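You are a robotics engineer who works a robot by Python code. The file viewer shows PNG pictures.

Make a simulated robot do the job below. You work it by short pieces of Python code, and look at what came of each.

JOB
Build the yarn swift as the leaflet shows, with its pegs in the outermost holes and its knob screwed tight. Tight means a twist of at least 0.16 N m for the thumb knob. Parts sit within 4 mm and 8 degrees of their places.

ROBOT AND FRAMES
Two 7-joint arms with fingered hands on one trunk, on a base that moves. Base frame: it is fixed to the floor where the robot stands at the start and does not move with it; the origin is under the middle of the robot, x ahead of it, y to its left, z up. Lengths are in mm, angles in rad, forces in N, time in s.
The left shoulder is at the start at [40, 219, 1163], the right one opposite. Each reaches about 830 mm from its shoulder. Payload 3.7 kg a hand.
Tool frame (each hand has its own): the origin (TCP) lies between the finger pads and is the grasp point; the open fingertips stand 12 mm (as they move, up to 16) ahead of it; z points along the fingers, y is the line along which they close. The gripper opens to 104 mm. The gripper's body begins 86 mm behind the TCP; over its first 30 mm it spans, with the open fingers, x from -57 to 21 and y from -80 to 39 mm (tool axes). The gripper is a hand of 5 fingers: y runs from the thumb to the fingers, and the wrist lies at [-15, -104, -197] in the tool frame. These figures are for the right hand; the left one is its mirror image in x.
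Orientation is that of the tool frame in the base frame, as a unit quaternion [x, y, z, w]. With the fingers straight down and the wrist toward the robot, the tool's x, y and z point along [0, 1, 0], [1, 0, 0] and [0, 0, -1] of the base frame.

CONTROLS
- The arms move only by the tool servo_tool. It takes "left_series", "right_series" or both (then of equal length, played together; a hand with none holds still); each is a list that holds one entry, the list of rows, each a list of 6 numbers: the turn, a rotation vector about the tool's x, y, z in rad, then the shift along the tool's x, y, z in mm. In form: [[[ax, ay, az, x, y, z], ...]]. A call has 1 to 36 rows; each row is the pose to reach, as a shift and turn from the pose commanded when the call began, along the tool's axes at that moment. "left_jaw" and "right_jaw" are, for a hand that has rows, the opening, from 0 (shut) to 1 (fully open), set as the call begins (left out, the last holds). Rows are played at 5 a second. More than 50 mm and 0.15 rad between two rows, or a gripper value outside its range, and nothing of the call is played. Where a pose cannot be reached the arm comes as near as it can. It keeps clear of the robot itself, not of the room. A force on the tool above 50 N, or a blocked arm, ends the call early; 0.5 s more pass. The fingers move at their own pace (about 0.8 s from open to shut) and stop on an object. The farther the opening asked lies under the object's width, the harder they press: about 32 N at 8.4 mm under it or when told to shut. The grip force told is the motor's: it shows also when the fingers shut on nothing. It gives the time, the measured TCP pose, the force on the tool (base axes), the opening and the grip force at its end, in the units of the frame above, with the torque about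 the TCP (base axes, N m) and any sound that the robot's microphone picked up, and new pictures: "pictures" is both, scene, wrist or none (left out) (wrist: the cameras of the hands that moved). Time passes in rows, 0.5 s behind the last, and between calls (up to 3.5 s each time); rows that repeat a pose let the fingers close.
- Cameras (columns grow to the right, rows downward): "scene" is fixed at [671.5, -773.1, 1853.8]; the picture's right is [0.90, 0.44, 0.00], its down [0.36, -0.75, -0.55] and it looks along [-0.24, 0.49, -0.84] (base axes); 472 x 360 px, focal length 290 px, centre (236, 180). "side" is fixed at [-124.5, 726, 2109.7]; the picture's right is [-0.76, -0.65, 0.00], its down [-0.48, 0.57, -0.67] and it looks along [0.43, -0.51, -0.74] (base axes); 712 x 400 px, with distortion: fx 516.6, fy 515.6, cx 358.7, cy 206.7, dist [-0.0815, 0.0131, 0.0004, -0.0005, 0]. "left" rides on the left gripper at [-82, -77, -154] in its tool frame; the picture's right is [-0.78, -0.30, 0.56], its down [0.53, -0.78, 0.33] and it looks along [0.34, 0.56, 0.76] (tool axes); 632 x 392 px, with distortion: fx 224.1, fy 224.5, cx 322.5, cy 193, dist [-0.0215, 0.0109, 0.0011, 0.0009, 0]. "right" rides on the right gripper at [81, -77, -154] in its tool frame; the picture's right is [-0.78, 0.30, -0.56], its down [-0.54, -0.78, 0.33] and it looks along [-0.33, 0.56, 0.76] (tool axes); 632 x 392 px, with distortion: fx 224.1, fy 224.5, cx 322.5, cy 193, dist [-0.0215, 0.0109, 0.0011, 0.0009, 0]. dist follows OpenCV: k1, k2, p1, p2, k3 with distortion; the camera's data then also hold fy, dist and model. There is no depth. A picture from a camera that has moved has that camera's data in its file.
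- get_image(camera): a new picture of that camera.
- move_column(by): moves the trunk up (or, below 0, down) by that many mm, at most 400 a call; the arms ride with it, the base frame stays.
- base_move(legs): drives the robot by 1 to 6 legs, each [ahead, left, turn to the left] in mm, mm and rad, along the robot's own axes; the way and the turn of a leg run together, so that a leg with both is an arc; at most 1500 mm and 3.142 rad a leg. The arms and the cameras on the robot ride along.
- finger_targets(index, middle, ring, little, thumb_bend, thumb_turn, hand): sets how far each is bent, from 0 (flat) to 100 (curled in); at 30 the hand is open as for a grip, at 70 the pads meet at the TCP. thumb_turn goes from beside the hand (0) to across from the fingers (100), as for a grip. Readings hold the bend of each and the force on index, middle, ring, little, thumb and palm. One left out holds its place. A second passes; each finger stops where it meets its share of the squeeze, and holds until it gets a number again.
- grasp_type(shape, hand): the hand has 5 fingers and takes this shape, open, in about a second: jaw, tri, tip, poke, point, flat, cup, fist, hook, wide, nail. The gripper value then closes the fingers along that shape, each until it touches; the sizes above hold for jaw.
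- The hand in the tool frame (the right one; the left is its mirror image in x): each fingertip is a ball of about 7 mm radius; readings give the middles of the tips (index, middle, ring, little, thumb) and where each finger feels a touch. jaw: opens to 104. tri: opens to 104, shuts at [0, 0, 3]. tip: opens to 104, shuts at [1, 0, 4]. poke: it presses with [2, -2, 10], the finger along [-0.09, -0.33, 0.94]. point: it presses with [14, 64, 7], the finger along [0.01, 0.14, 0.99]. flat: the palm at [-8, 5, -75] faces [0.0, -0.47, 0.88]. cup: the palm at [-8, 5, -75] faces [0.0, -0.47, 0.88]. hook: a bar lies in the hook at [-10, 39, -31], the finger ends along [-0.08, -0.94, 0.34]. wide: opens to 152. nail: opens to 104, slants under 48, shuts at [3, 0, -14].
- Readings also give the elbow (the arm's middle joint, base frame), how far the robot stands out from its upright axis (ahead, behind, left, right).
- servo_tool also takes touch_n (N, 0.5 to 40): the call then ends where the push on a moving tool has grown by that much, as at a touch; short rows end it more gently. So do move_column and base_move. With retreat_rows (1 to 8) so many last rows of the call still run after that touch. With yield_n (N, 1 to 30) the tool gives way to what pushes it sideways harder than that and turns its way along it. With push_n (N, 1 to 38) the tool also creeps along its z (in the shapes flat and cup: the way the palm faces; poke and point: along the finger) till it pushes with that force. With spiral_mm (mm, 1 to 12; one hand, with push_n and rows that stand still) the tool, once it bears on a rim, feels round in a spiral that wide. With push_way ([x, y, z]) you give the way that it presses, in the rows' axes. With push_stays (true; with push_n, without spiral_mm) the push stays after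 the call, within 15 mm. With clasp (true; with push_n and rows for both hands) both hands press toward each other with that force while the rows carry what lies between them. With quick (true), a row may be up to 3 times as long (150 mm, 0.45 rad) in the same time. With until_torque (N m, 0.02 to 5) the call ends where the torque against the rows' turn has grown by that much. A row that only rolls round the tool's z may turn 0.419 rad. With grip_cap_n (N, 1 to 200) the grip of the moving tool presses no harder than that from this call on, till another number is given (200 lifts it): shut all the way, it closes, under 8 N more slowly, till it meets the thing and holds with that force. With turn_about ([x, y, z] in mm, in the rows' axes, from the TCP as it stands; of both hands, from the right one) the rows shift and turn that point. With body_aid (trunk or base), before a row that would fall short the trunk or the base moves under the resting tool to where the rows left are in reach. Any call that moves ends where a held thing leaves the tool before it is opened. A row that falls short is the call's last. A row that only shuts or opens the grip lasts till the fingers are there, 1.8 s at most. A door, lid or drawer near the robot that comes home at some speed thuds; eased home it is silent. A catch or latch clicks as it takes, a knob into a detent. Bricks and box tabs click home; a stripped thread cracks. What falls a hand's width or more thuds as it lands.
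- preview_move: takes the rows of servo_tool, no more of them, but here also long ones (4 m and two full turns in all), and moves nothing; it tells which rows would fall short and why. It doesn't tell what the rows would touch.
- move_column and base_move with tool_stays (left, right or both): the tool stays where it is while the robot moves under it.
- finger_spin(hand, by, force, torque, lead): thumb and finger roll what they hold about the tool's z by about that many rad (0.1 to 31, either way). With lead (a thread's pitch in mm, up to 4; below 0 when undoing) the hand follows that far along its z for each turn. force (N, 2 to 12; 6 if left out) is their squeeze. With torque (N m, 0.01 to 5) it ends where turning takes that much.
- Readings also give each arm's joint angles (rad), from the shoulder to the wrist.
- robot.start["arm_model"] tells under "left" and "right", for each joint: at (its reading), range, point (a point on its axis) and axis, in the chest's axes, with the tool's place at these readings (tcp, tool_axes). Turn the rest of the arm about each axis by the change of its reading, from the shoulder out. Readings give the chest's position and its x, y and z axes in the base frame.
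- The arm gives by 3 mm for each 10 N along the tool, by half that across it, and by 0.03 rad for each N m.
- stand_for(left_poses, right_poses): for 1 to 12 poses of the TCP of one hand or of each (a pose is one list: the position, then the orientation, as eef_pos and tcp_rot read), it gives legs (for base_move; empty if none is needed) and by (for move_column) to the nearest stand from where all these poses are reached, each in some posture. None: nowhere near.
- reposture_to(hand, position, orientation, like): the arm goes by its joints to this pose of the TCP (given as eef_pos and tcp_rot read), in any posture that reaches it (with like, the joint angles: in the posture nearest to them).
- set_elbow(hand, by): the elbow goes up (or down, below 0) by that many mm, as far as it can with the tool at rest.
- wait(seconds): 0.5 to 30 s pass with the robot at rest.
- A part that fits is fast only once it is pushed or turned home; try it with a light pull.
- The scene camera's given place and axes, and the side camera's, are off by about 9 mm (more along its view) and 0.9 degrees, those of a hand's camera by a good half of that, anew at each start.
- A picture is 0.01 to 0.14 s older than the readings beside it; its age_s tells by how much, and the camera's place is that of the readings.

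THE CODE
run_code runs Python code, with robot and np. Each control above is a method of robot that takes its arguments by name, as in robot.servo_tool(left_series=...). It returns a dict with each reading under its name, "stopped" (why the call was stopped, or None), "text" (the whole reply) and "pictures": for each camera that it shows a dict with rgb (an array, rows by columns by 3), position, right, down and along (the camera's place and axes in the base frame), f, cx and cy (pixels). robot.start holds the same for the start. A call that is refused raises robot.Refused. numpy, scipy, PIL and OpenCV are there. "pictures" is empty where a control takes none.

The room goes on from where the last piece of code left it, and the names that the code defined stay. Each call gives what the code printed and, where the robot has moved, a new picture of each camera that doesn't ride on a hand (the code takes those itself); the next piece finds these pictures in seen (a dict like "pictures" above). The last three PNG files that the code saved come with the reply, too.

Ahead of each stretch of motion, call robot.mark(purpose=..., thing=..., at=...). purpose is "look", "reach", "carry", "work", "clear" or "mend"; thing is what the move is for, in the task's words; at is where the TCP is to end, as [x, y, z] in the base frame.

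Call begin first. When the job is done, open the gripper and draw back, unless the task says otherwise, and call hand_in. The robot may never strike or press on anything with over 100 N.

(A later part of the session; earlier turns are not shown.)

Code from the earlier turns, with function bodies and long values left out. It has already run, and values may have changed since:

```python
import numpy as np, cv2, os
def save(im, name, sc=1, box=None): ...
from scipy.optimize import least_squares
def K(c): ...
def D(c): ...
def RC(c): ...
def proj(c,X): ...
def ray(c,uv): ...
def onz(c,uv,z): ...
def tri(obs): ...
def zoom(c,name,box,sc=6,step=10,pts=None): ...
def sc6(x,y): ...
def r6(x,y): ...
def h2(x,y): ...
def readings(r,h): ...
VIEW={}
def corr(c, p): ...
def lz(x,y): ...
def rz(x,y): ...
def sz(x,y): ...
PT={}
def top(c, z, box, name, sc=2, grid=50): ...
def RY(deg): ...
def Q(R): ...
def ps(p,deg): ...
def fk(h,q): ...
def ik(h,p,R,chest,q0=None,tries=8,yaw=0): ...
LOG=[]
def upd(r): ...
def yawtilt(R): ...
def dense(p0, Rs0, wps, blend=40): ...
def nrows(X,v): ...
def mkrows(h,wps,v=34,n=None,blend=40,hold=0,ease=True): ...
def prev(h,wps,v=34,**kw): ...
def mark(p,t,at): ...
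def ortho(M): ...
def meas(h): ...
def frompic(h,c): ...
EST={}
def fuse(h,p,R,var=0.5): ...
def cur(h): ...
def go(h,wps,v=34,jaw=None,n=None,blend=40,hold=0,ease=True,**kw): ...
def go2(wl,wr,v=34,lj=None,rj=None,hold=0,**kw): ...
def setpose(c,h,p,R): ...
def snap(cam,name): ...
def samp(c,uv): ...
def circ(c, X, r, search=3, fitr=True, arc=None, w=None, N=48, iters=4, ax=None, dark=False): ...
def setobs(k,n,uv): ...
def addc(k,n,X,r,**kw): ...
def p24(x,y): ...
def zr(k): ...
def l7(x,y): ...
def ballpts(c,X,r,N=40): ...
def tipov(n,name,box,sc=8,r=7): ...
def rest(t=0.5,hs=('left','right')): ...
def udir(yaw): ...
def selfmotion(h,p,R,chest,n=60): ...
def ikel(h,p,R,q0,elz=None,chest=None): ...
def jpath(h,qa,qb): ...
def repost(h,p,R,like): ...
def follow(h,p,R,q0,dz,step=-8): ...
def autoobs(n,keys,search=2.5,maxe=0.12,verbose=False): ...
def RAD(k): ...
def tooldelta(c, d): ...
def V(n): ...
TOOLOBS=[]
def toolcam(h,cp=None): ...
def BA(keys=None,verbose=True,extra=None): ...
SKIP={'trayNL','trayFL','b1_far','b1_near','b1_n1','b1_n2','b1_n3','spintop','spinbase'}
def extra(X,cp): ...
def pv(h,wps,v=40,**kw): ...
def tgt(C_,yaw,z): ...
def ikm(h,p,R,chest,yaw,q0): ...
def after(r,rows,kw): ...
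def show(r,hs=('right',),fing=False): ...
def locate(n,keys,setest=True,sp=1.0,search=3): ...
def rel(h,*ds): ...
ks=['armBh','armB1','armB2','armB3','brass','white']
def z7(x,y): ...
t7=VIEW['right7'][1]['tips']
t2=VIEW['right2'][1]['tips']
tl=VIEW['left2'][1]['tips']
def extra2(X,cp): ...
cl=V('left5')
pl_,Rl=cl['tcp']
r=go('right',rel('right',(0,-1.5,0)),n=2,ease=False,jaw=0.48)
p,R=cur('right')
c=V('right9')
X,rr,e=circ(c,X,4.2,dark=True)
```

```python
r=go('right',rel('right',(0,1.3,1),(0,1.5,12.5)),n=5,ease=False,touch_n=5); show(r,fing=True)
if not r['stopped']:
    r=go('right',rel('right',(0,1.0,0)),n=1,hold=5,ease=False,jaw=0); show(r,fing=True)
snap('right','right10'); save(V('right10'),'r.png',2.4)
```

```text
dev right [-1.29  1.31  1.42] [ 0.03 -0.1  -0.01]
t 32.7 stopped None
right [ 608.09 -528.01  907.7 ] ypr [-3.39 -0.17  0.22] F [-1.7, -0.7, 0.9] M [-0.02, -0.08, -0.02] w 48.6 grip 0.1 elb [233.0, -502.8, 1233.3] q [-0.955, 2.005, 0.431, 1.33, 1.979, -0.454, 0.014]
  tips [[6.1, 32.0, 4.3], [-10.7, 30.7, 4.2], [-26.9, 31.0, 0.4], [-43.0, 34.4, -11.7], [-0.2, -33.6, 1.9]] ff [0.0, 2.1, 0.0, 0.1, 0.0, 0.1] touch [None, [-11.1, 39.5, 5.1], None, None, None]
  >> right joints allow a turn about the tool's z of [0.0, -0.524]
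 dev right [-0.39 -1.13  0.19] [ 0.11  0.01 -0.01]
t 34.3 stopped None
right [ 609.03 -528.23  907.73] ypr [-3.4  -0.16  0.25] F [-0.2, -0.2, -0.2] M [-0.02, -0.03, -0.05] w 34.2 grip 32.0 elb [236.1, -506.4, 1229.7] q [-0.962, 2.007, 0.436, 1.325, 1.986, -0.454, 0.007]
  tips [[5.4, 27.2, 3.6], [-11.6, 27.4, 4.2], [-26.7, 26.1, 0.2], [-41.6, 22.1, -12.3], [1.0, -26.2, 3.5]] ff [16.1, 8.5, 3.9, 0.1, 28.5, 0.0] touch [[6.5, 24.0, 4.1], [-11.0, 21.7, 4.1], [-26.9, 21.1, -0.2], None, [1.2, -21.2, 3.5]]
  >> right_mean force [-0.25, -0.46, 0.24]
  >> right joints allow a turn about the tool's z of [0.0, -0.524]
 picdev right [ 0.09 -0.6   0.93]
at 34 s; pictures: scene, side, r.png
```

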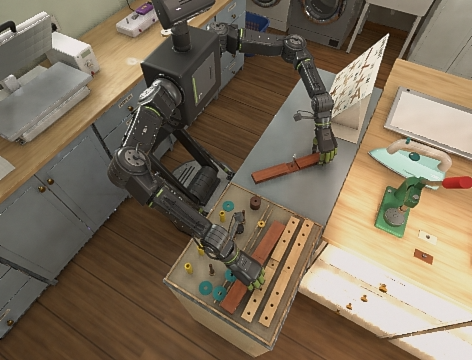

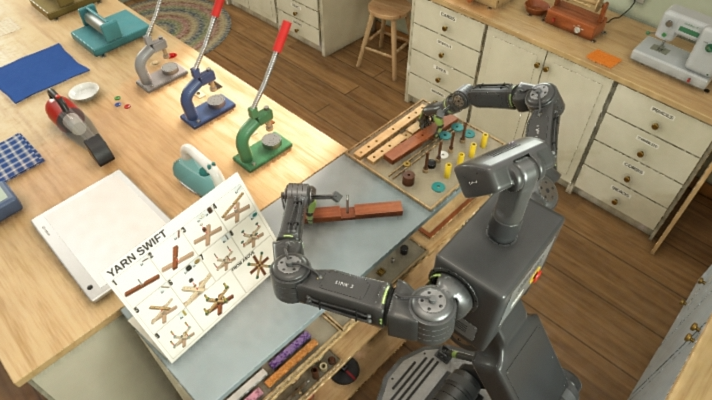

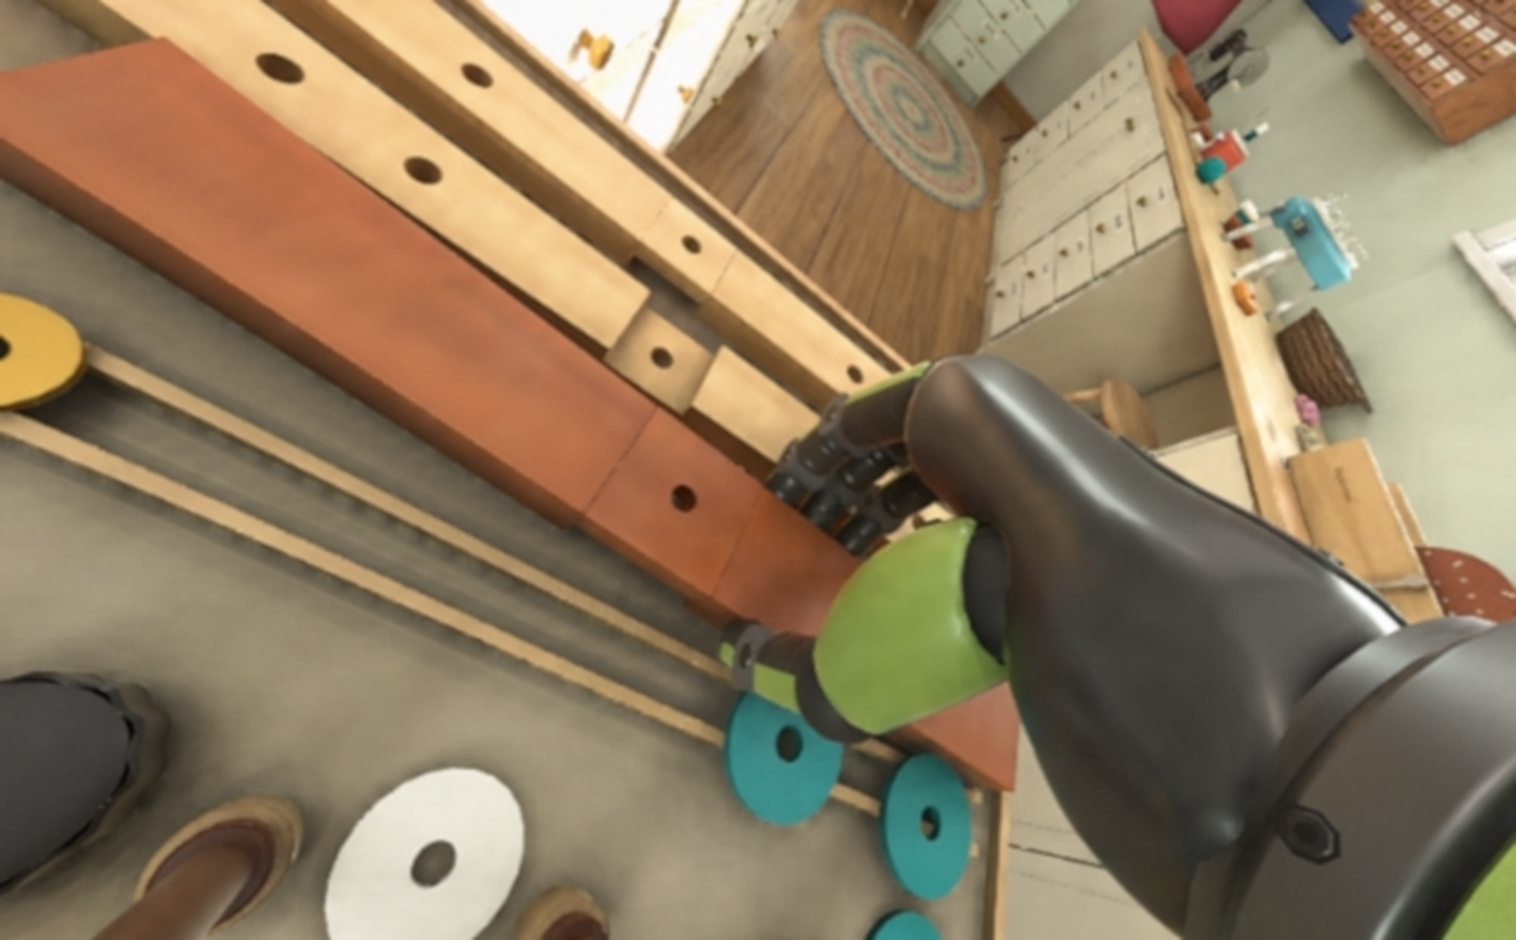

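```python
show(r,('left',),True)
for l in LOG[-14:]: print(l['clock'],l['left_finger forces'],l['left_fingertips'][:3],l['left_fingertips'][4],l['left_moment'],l['left_contact_force'])
snap('left','left6'); save(V('left6'),'l.png',2.4)
locate('right10',['armBh','armB2','armB3','white'],sp=1,search=4)
p,R=cur('right'); c=V('right10'); X,rr,e=circ(c,onz(c,p24(684,498),910.26),4.2,dark=True); print(p,'bar2',X,R.T@(X-p))
top(c,910.3,(560,700,-680,-300),'t2.png',4,grid=20);
```

```text
t 34.3 stopped None
left [665.09  25.59 896.41] ypr [-48.8   -0.12   0.03] F [0.4, -0.2, -1.6] M [0.02, 0.04, 0.03] w 32.7 grip 32.2 elb [409.4, 329.8, 1137.1] q [1.485, 0.415, -1.658, 1.299, 1.492, -0.784, 0.052]
  tips [[-3.8, 26.2, 3.6], [9.7, 25.8, 3.0], [25.9, 24.6, -0.4], [43.0, 22.5, -12.4], [-0.8, -26.9, 3.2]] ff [20.0, 6.6, 3.7, 0.0, 30.1, 0.0] touch [[-4.7, 22.0, 4.6], [10.4, 20.7, 2.3], [26.3, 19.7, -0.3], None, [0.6, -22.0, 3.4]]
  >> left_mean force [0.19, -0.03, -1.61]
8.8 [1.7, 0.1, 1.0, 0.1, 2.1, 0.0] [[-6.1, 26.1, 5.1], [11.0, 32.9, 4.1], [27.2, 24.3, 1.3]] [0.2, -29.8, 2.6] [-0.02, 0.02, 0.02] [1.3, 0.3, 0.8]
9.3 [18.0, 5.1, 5.4, 0.1, 28.8, 0.0] [[-5.3, 26.1, 3.9], [10.9, 27.1, 2.7], [28.2, 26.4, 0.4]] [-0.3, -26.7, 3.0] [0.0, -0.02, -0.09] [-0.9, 0.0, -0.7]
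13.0 [19.6, 7.4, 5.6, 0.1, 32.0, 0.0] [[-5.3, 26.1, 3.9], [10.9, 25.9, 3.6], [27.0, 25.2, 0.1]] [1.0, -26.2, 3.6] [-0.04, 0.06, 0.08] [0.5, 0.4, -1.7]
14.8 [19.8, 7.4, 5.6, 0.0, 32.7, 0.1] [[-3.9, 26.3, 4.6], [10.9, 25.9, 3.6], [27.0, 25.2, 0.1]] [1.0, -26.2, 3.6] [0.0, 0.08, 0.1] [-0.3, 0.7, 2.2]
18.7 [19.8, 7.8, 5.0, 0.0, 32.1, 0.0] [[-7.2, 26.5, 3.4], [10.9, 25.9, 3.6], [27.6, 25.2, 0.9]] [0.5, -25.4, 3.0] [0.02, 0.07, 0.06] [0.6, -0.8, 2.6]
20.9 [19.6, 7.5, 4.8, 0.0, 32.3, 0.0] [[-7.2, 26.5, 3.4], [10.9, 25.9, 3.6], [28.3, 24.8, -0.8]] [-0.5, -26.9, 2.7] [-0.01, 0.09, 0.07] [-1.2, -0.1, 2.9]
23.7 [19.3, 6.9, 4.9, 0.0, 32.2, 0.0] [[-7.2, 26.5, 3.4], [10.1, 25.4, 2.6], [28.3, 24.8, -0.8]] [-1.7, -27.3, 3.3] [0.05, 0.02, 0.03] [-0.6, 0.3, 2.9]
26.8 [19.5, 6.9, 4.8, 0.1, 31.4, 0.0] [[-7.2, 26.5, 3.4], [10.1, 25.4, 2.6], [27.2, 24.8, 0.4]] [-1.7, -27.3, 3.3] [0.0, 0.02, -0.06] [-0.9, -0.3, -0.4]
28.0 [19.5, 6.8, 4.7, 0.0, 31.2, 0.1] [[-7.2, 26.5, 3.4], [10.1, 25.4, 2.6], [27.2, 24.8, 0.4]] [-1.7, -27.3, 3.3] [0.03, 0.05, -0.04] [0.2, -0.2, -0.9]
29.3 [19.7, 6.1, 4.9, 0.0, 31.0, 0.0] [[-7.2, 26.5, 3.4], [10.1, 25.4, 2.6], [26.5, 25.6, 0.3]] [-1.7, -27.3, 3.3] [-0.01, 0.01, -0.05] [-0.9, 0.5, -0.6]
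30.4 [19.7, 6.1, 4.9, 0.1, 31.0, 0.0] [[-7.2, 26.5, 3.4], [10.1, 25.4, 2.6], [26.5, 25.6, 0.3]] [-1.7, -27.3, 3.3] [0.01, -0.01, -0.07] [-0.8, -0.8, -1.3]
31.2 [19.7, 6.2, 4.9, 0.0, 31.0, 0.1] [[-7.2, 26.5, 3.4], [10.1, 25.4, 2.6], [26.5, 25.6, 0.3]] [-1.7, -27.3, 3.3] [0.03, 0.02, -0.08] [-0.4, -0.3, -1.5]
32.7 [21.4, 6.8, 3.8, 0.0, 31.1, 0.2] [[-1.3, 26.3, 4.1], [10.4, 26.3, 2.7], [25.9, 24.6, -0.4]] [0.1, -26.7, 3.1] [0.02, 0.04, -0.09] [-0.2, 0.0, -1.2]
34.3 [20.0, 6.6, 3.7, 0.0, 30.1, 0.0] [[-3.8, 26.2, 3.6], [9.7, 25.8, 3.0], [25.9, 24.6, -0.4]] [-0.8, -26.9, 3.2] [0.02, 0.04, 0.03] [0.4, -0.2, -1.6]
 picdev left [0.78 0.03 1.37]
locate right10 3 [-0.29 -0.17 -0.83] [-0.02  0.01 -0.01] rms 0.02
[ 608.75 -528.48  907.02] bar2 [ 614.4  -488.93  910.26] [39.83  3.3  -3.09]
at 34 s; pictures: l.png, t2.png
```

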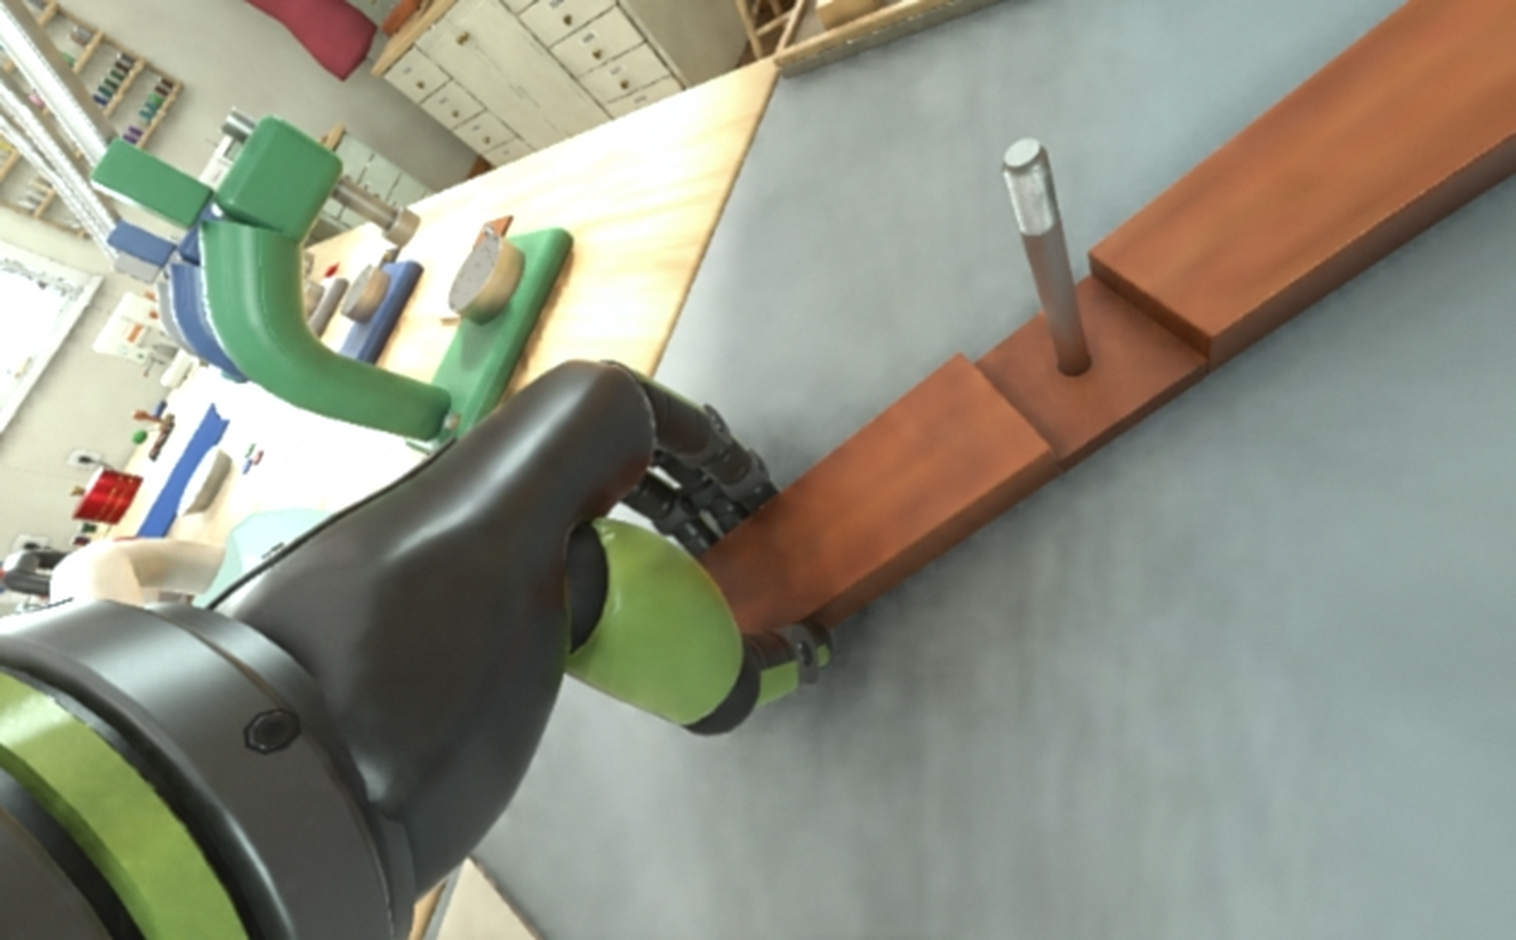

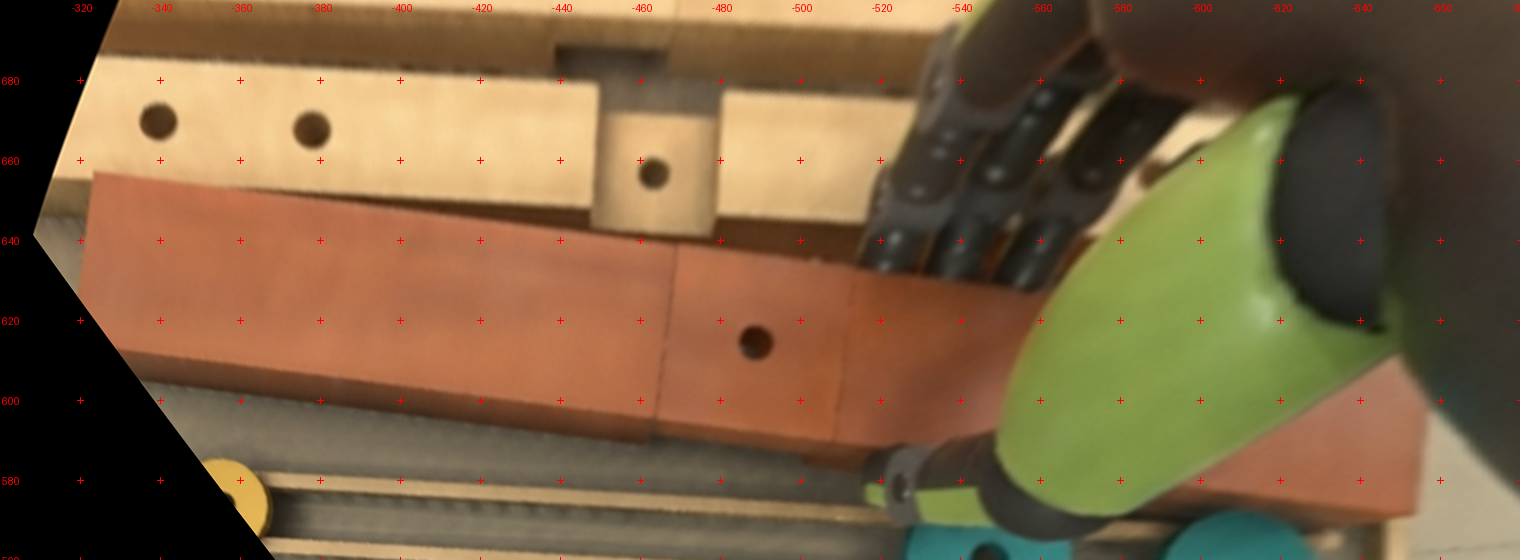

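```python
def edgefit(c,A,B,search=3,n=30):
    # fit a straight edge near the 3D segment A-B (horizontal); returns the two fitted end points
    A=np.array(A,float);B=np.array(B,float)
    for it in range(3):
        d=(B-A)/np.linalg.norm(B-A); nn=np.cross([0,0,1.],d); nn/=np.linalg.norm(nn)
        s=np.linspace(0,1,n); Pm=A+np.outer(s,B-A); mm=np.linalg.norm((A+B)/2-c['position'])/c['f']
        sr=search if it==0 else min(search,2*mm+.5); t=np.linspace(-sr,sr,41); h=0.6*mm
        f=lambda o:samp(c,proj(c,(Pm[:,None,:]+nn*(t+o)[None,:,None]).reshape(-1,3)).reshape(n,len(t),2))
        g=np.linalg.norm(f(h)-f(-h),axis=-1); im=g.argmax(1)
        g2=(np.maximum(g-0.6*g.max(1,keepdims=True),0)+1e-9)*(np.abs(t[None]-t[im][:,None])<1.6*mm); te=(g2*t).sum(1)/g2.sum(1)
        r_=least_squares(lambda p:p[0]*(1-s)+p[1]*s-te,[0,0],loss='cauchy',f_scale=.3*mm)
        A=A+nn*r_.x[0];B=B+nn*r_.x[1]
    return A,B,float(np.median(np.abs(r_.fun)))
def barfit(c,X,yaw,w,segs,search=3,verbose=True):
    # X: a point on the top's middle line; segs: list of (side,s0,s1); returns point on the line, yaw, width
    u,v=RY(yaw)[:,0],RY(yaw)[:,1]; rows=[];b=[]
    for sd,s0,s1 in segs:
        A,B,e=edgefit(c,X+s0*u+sd*w/2*v,X+s1*u+sd*w/2*v,search)
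        for Pp in(A,B): rows.append([1,(Pp-X)@u,sd/2]); b.append((Pp-X)@v)
        if verbose: print('  edge',sd,s0,s1,round((A-X)@v,2),round((B-X)@v,2),round(e,2))
    rows=np.array(rows);b=np.array(b)
    if len(set(s[0] for s in segs))==1: x=np.r_[np.linalg.lstsq(rows[:,:2],b-rows[:,2]*w,rcond=None)[0],w]
    else: x=np.linalg.lstsq(rows,b,rcond=None)[0]
    return X+x[0]*v, yaw-np.degrees(np.arctan(x[1])), x[2]
cl=V('left6'); ZB=900.3; ZS=972.3
sp,rr,e=circ(cl,onz(cl,p24(1022,153),ZS),3.1,search=1); print('spindle top',sp,rr,e)
A=[onz(cl,p24(*q),ZB) for q in [(960,352),(1052,447),(1089,252),(1214,334)]]; print(np.mean(A,0))
X1,y1,w1=barfit(cl,np.mean(A,0),-44.5,44,[(1,30,95),(-1,30,95),(1,-120,-30),(-1,-110,-30)],search=4); print(X1,y1,w1)
X2,y2,w2=barfit(V('right10'),X,-7,44,[(1,30,140),(-1,30,140)]); print(X2,y2,w2)
hole_t=R.T@(X-p); rel2=y2-yawtilt(R)[0]; print(hole_t,rel2)
```

```text
spindle top [585.89 -56.43 972.3 ] 2.9462406708004276 0.03312969243077914
[586.65 -58.36 900.3 ]
  edge 1 30 95 20.99 19.26 0.05
  edge -1 30 95 -22.72 -24.1 0.05
  edge 1 -120 -30 24.72 22.24 0.05
  edge -1 -110 -30 -19.42 -21.51 0.08
[586.51 -58.23 900.3 ] -43.12944477303466 43.678575176671686
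  edge 1 30 140 21.81 23.64 0.44
  edge -1 30 140 -21.87 -21.07 0.04
[ 614.01 -488.88  910.26] -7.685426769296894 44.1995492478347
[39.83  3.3  -3.09] -4.284763578980613
at 34 s; pictures: none, as the robot has not moved
```

```python
mark('work','steady the first base bar',cur('left')[0]-[0,0,1.5])
r=go('left',rel('left',(0,0,1.5)),n=1,hold=1,ease=False,grip_cap_n=12); show(r,('left',),True)
p,R=cur('right'); Rt=RY(46.9+4.6)
tg=np.r_[586.3,-57.8,0]-Rt@hole_t; tg[2]=1001
def rows_plus(h,wps,extra_dz,v):
    rows=mkrows(h,wps,v); p0,Ra=cur(h); last=np.array(rows[-1]); ex=[]
    for k in range(1,3): ex.append([float(a) for a in last+np.r_[0,0,0,Ra.T@np.array([0,0,-extra_dz*k/2])]])
    return robot.preview_move(**{h+'_series':[rows+ex]})['text'].split('\n')[0], len(rows)
for via in ((470,-520,1035),(455,-505,1035),(480,-540,1035)):
    wr=[(p+[0,0,120],R,60),(via,R,40),(tg+[-20,-90,25],RY(45),60),(tg,Rt)]
    print(via,rows_plus('right',wr,98,34))
```

```text
dev left [ 0.36 -0.09  2.25] [ 0.12 -0.11  0.06]
t 35.9 stopped None
left [665.3   25.58 895.52] ypr [-48.83  -0.09   0.08] F [1.4, 0.0, 0.3] M [0.05, 0.02, 0.14] w 37.1 grip 12.1 elb [406.1, 333.3, 1140.8] q [1.485, 0.417, -1.66, 1.306, 1.484, -0.782, 0.063]
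  tips [[-6.2, 25.8, 4.4], [9.7, 25.8, 3.0], [27.0, 25.5, -0.2], [43.0, 22.5, -12.4], [0.5, -27.8, 2.8]] ff [9.6, 1.5, 1.6, 0.1, 11.9, 0.0] touch [[-6.3, 21.6, 4.2], [10.2, 19.5, 2.1], [26.8, 19.2, -0.6], None, [-0.1, -23.1, 3.0]]
  >> left joints allow a turn about the tool's z of [0.873, -2.269]
(470, -520, 1035) ('right hand would fall short: row 26, 27 (row 26: joint 1, 2 at its end (1 is at the shoulder); short by 25.0 mm and 0.0 rad; another posture of the arm reaches the last pose; with body_aid the robot looks for a place from which the rows are in reach)', 25)
(455, -505, 1035) ('every row is in reach', 26)
(480, -540, 1035) ('right hand would fall short: row 26, 27 (row 26: joint 1, 2 at its end (1 is at the shoulder); short by 25.0 mm and 0.0 rad; another posture of the arm reaches the last pose; with body_aid the robot looks for a place from which the rows are in reach)', 25)
at 36 s; pictures: scene, side
```

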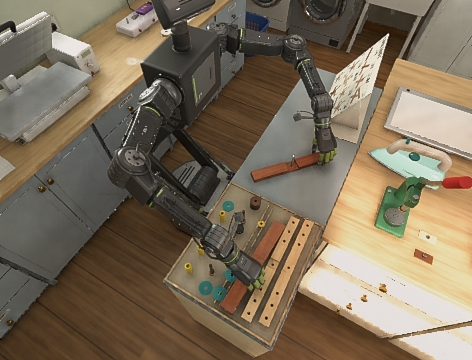

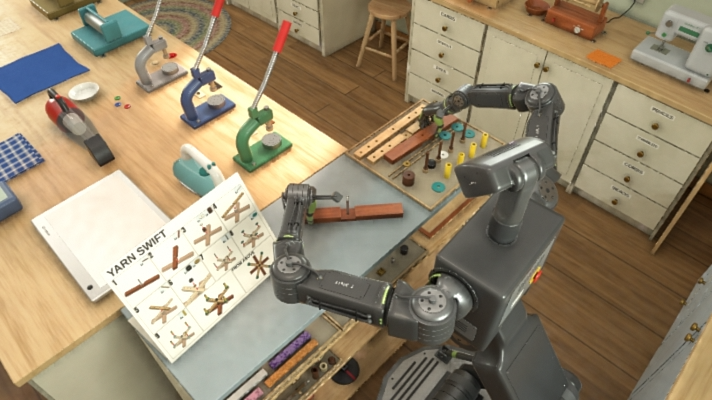

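```python
wr=[(p+[0,0,120],R,60),((440,-500,1035),R,40),(tg+[-25,-95,10],RY(44),60),(tg,Rt)]
res=rows_plus('right',wr,98,34); print(res)
if res[0].startswith('every'):
    mark('carry','second base bar',(tg[0],tg[1],897))
    r=go('right',wr,v=34); show(r,('right','left'),True)
    snap('right','right11'); snap('left','left7'); save(V('right11'),'r.png',2.4); save(V('left7'),'l.png',2.4)
```

```text
('every row is in reach', 26)
 dev right [-0.42  1.18  2.3 ] [0.18 0.18 0.07]
t 42.3 stopped None
right [ 615.21  -84.59 1002.14] ypr [51.54 -0.02  0.15] F [0.6, -1.0, -0.9] M [-0.06, -0.04, 0.0] w 33.4 grip 32.2 elb [377.1, -342.6, 1044.6] q [1.105, 0.447, -0.717, 1.602, 1.134, -1.517, -0.066]
  tips [[5.4, 27.2, 3.6], [-11.6, 27.4, 4.2], [-26.7, 26.1, 0.2], [-41.6, 22.1, -12.3], [-0.1, -26.4, 2.6]] ff [15.6, 8.7, 4.6, 0.0, 28.9, 0.0] touch [[5.8, 23.0, 3.7], [-10.6, 21.5, 4.2], [-27.1, 21.8, -1.3], None, [-1.1, -21.0, 3.3]]
left [665.3   25.58 895.52] ypr [-48.83  -0.09   0.08] F [-0.3, -1.3, 0.1] M [0.01, 0.01, 0.07] w 36.0 grip 12.2 elb [404.2, 329.1, 1138.8] q [1.489, 0.419, -1.66, 1.311, 1.484, -0.784, 0.066]
  tips [[-6.2, 25.8, 4.4], [11.0, 26.4, 3.0], [27.0, 25.5, -0.2], [43.0, 22.5, -12.4], [0.5, -27.8, 2.8]] ff [10.1, 1.1, 1.4, 0.1, 11.9, 0.0] touch [[-5.6, 20.7, 4.5], [11.1, 19.7, 2.6], [27.2, 18.8, 0.0], None, [-0.1, -23.3, 2.4]]
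  >> right joints allow a turn about the tool's z of [3.142, -1.571]
 picdev right [1.26 0.   0.2 ]
 picdev left [0.53 0.61 2.09]
at 42 s; pictures: scene, side, r.png, l.png
```

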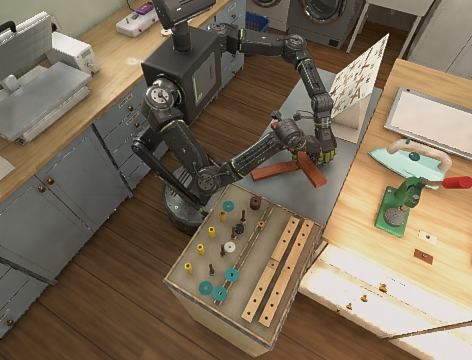

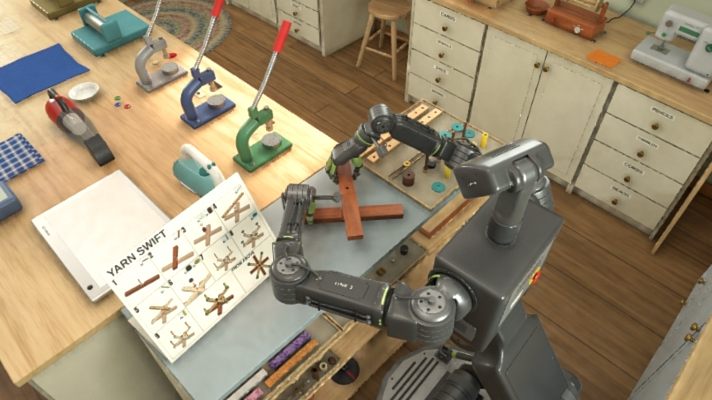

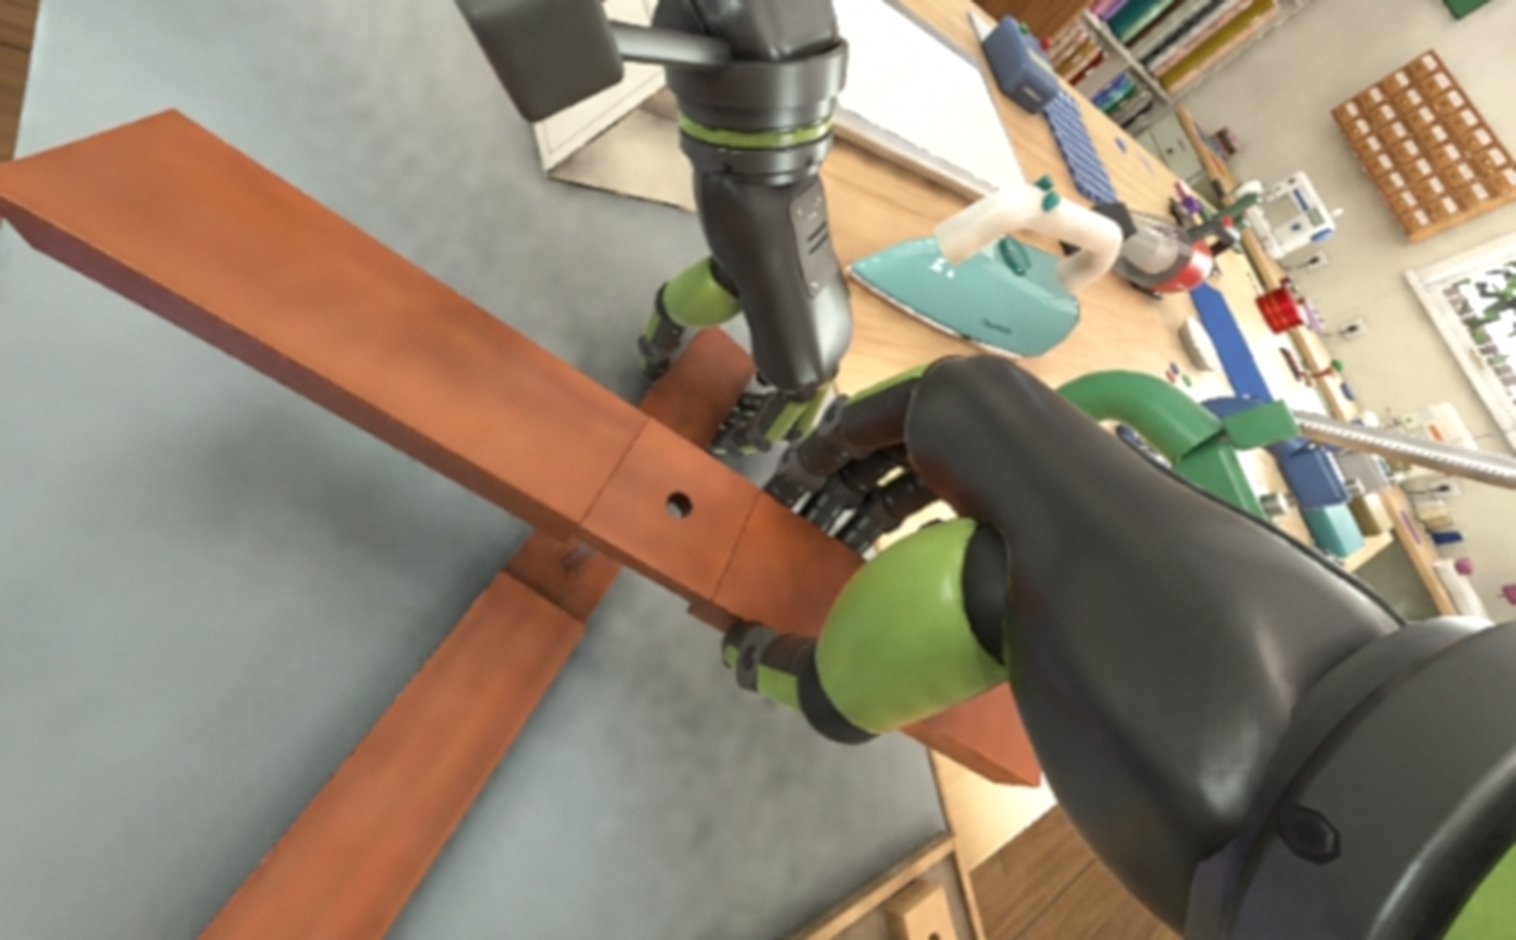

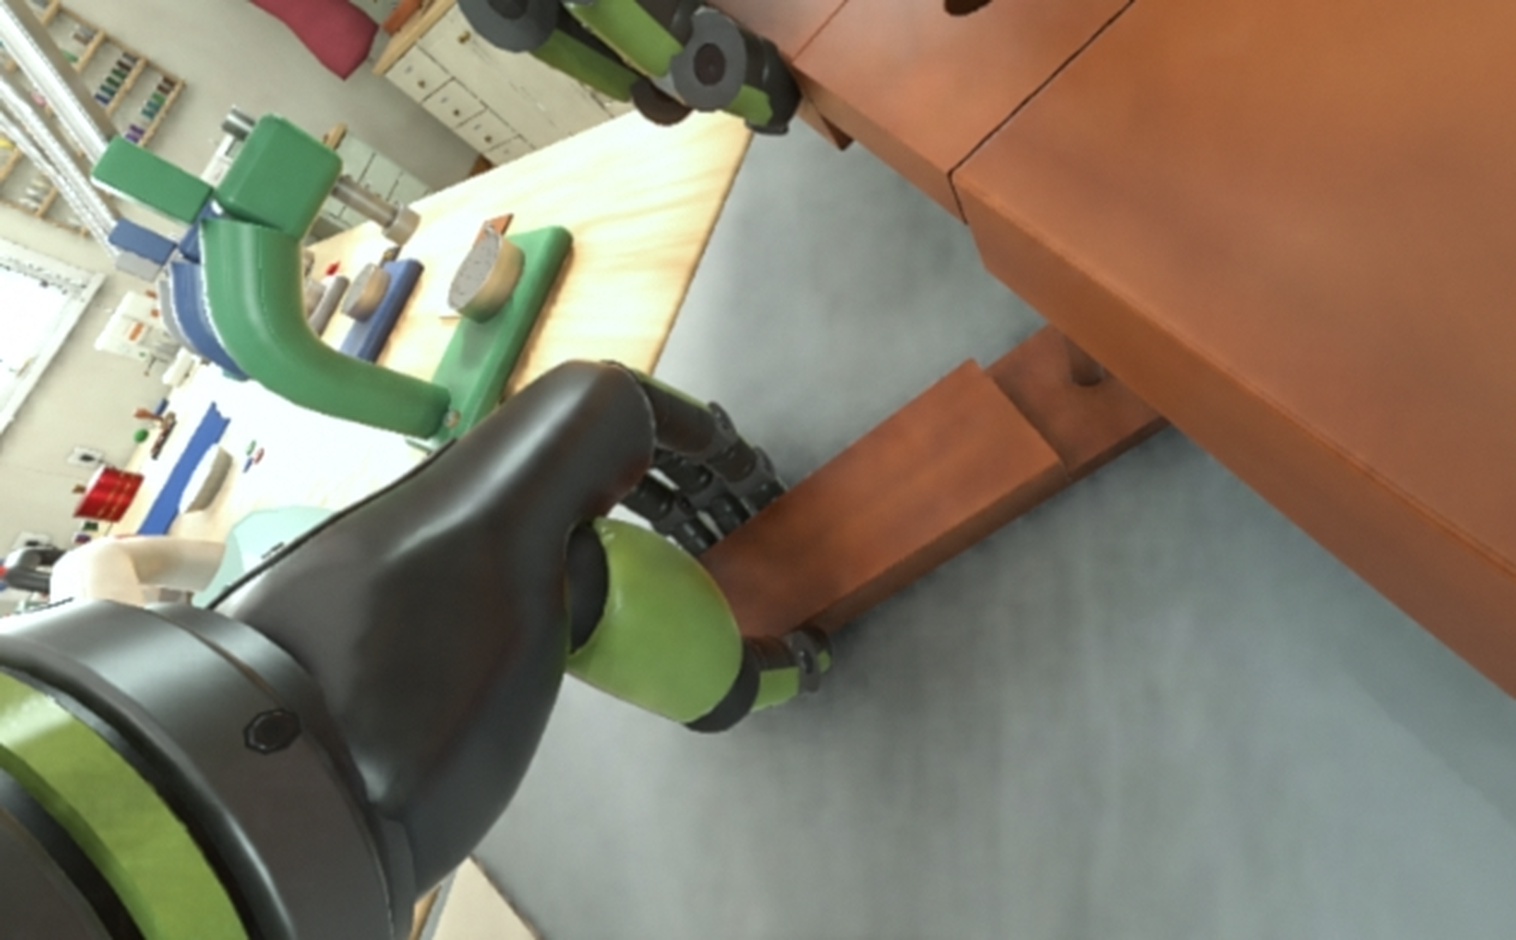

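```python
cr,cl=V('right11'),V('left7')
zoom(cr,'r.png',(190,160,330,275),10)
pr,Rr=cur('right'); zt=pr[2]+3.1
Xh,rr,e=circ(cr,onz(cr,p24(679,504),zt),4.2,search=2); print('hole',Xh,rr,e,Rr.T@(Xh-pr))
print('bar2 R',barfit(cr,Xh,47.5,44,[(1,25,150),(-1,25,150)],search=3))
print('bar2 L',barfit(cl,Xh,47.5,44,[(1,-20,20),(1,25,70)],search=4))
A=[onz(cl,p24(*q),ZB) for q in [(973,359),(1060,464)]]; print(A)
print('bar1 L',barfit(cl,np.array([583,-55,ZB]),-46,44,[(1,30,95),(-1,30,95)],search=4))
print('bar1 R',barfit(cr,np.array([583,-55,ZB]),-46,44,[(1,-140,-26),(-1,-140,-26)],search=5))
top(cr,ZB,(470,720,-180,70),'t1.png',4,grid=20); top(cl,ZB,(470,720,-180,70),'t2.png',4,grid=20);
```

```text
hole [ 584.41  -59.12 1005.3 ] 4.153437002661388 0.03452333523935904 [40.3   0.54 -2.98]
  edge 1 25 150 14.39 21.65 0.87
  edge -1 25 150 -23.77 -24.2 0.97
bar2 R (array([ 580.78,  -63.08, 1005.3 ]), np.float64(45.93460845300787), np.float64(42.00364798158242))
  edge 1 -20 20 26.52 26.73 0.03
  edge 1 25 70 19.97 29.18 0.65
bar2 L (array([ 586.39,  -56.96, 1005.3 ]), np.float64(45.898325879664135), np.float64(44.0))
[array([613.45, -53.31, 900.3 ]), array([583.59, -21.95, 900.3 ])]
  edge 1 30 95 20.57 19.62 0.05
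  edge -1 30 95 -22.65 -23.41 0.06
bar1 L (array([582.55, -54.54, 900.3 ]), np.float64(-45.243947879152934), np.float64(43.12228546171712))
  edge 1 -140 -26 22.66 21.24 0.04
  edge -1 -140 -26 -21.56 -23.14 0.07
bar1 R (array([582.1 , -54.07, 900.3 ]), np.float64(-45.24333450078596), np.float64(44.30304792466585))
at 42 s; pictures: r.png, t1.png, t2.png
```

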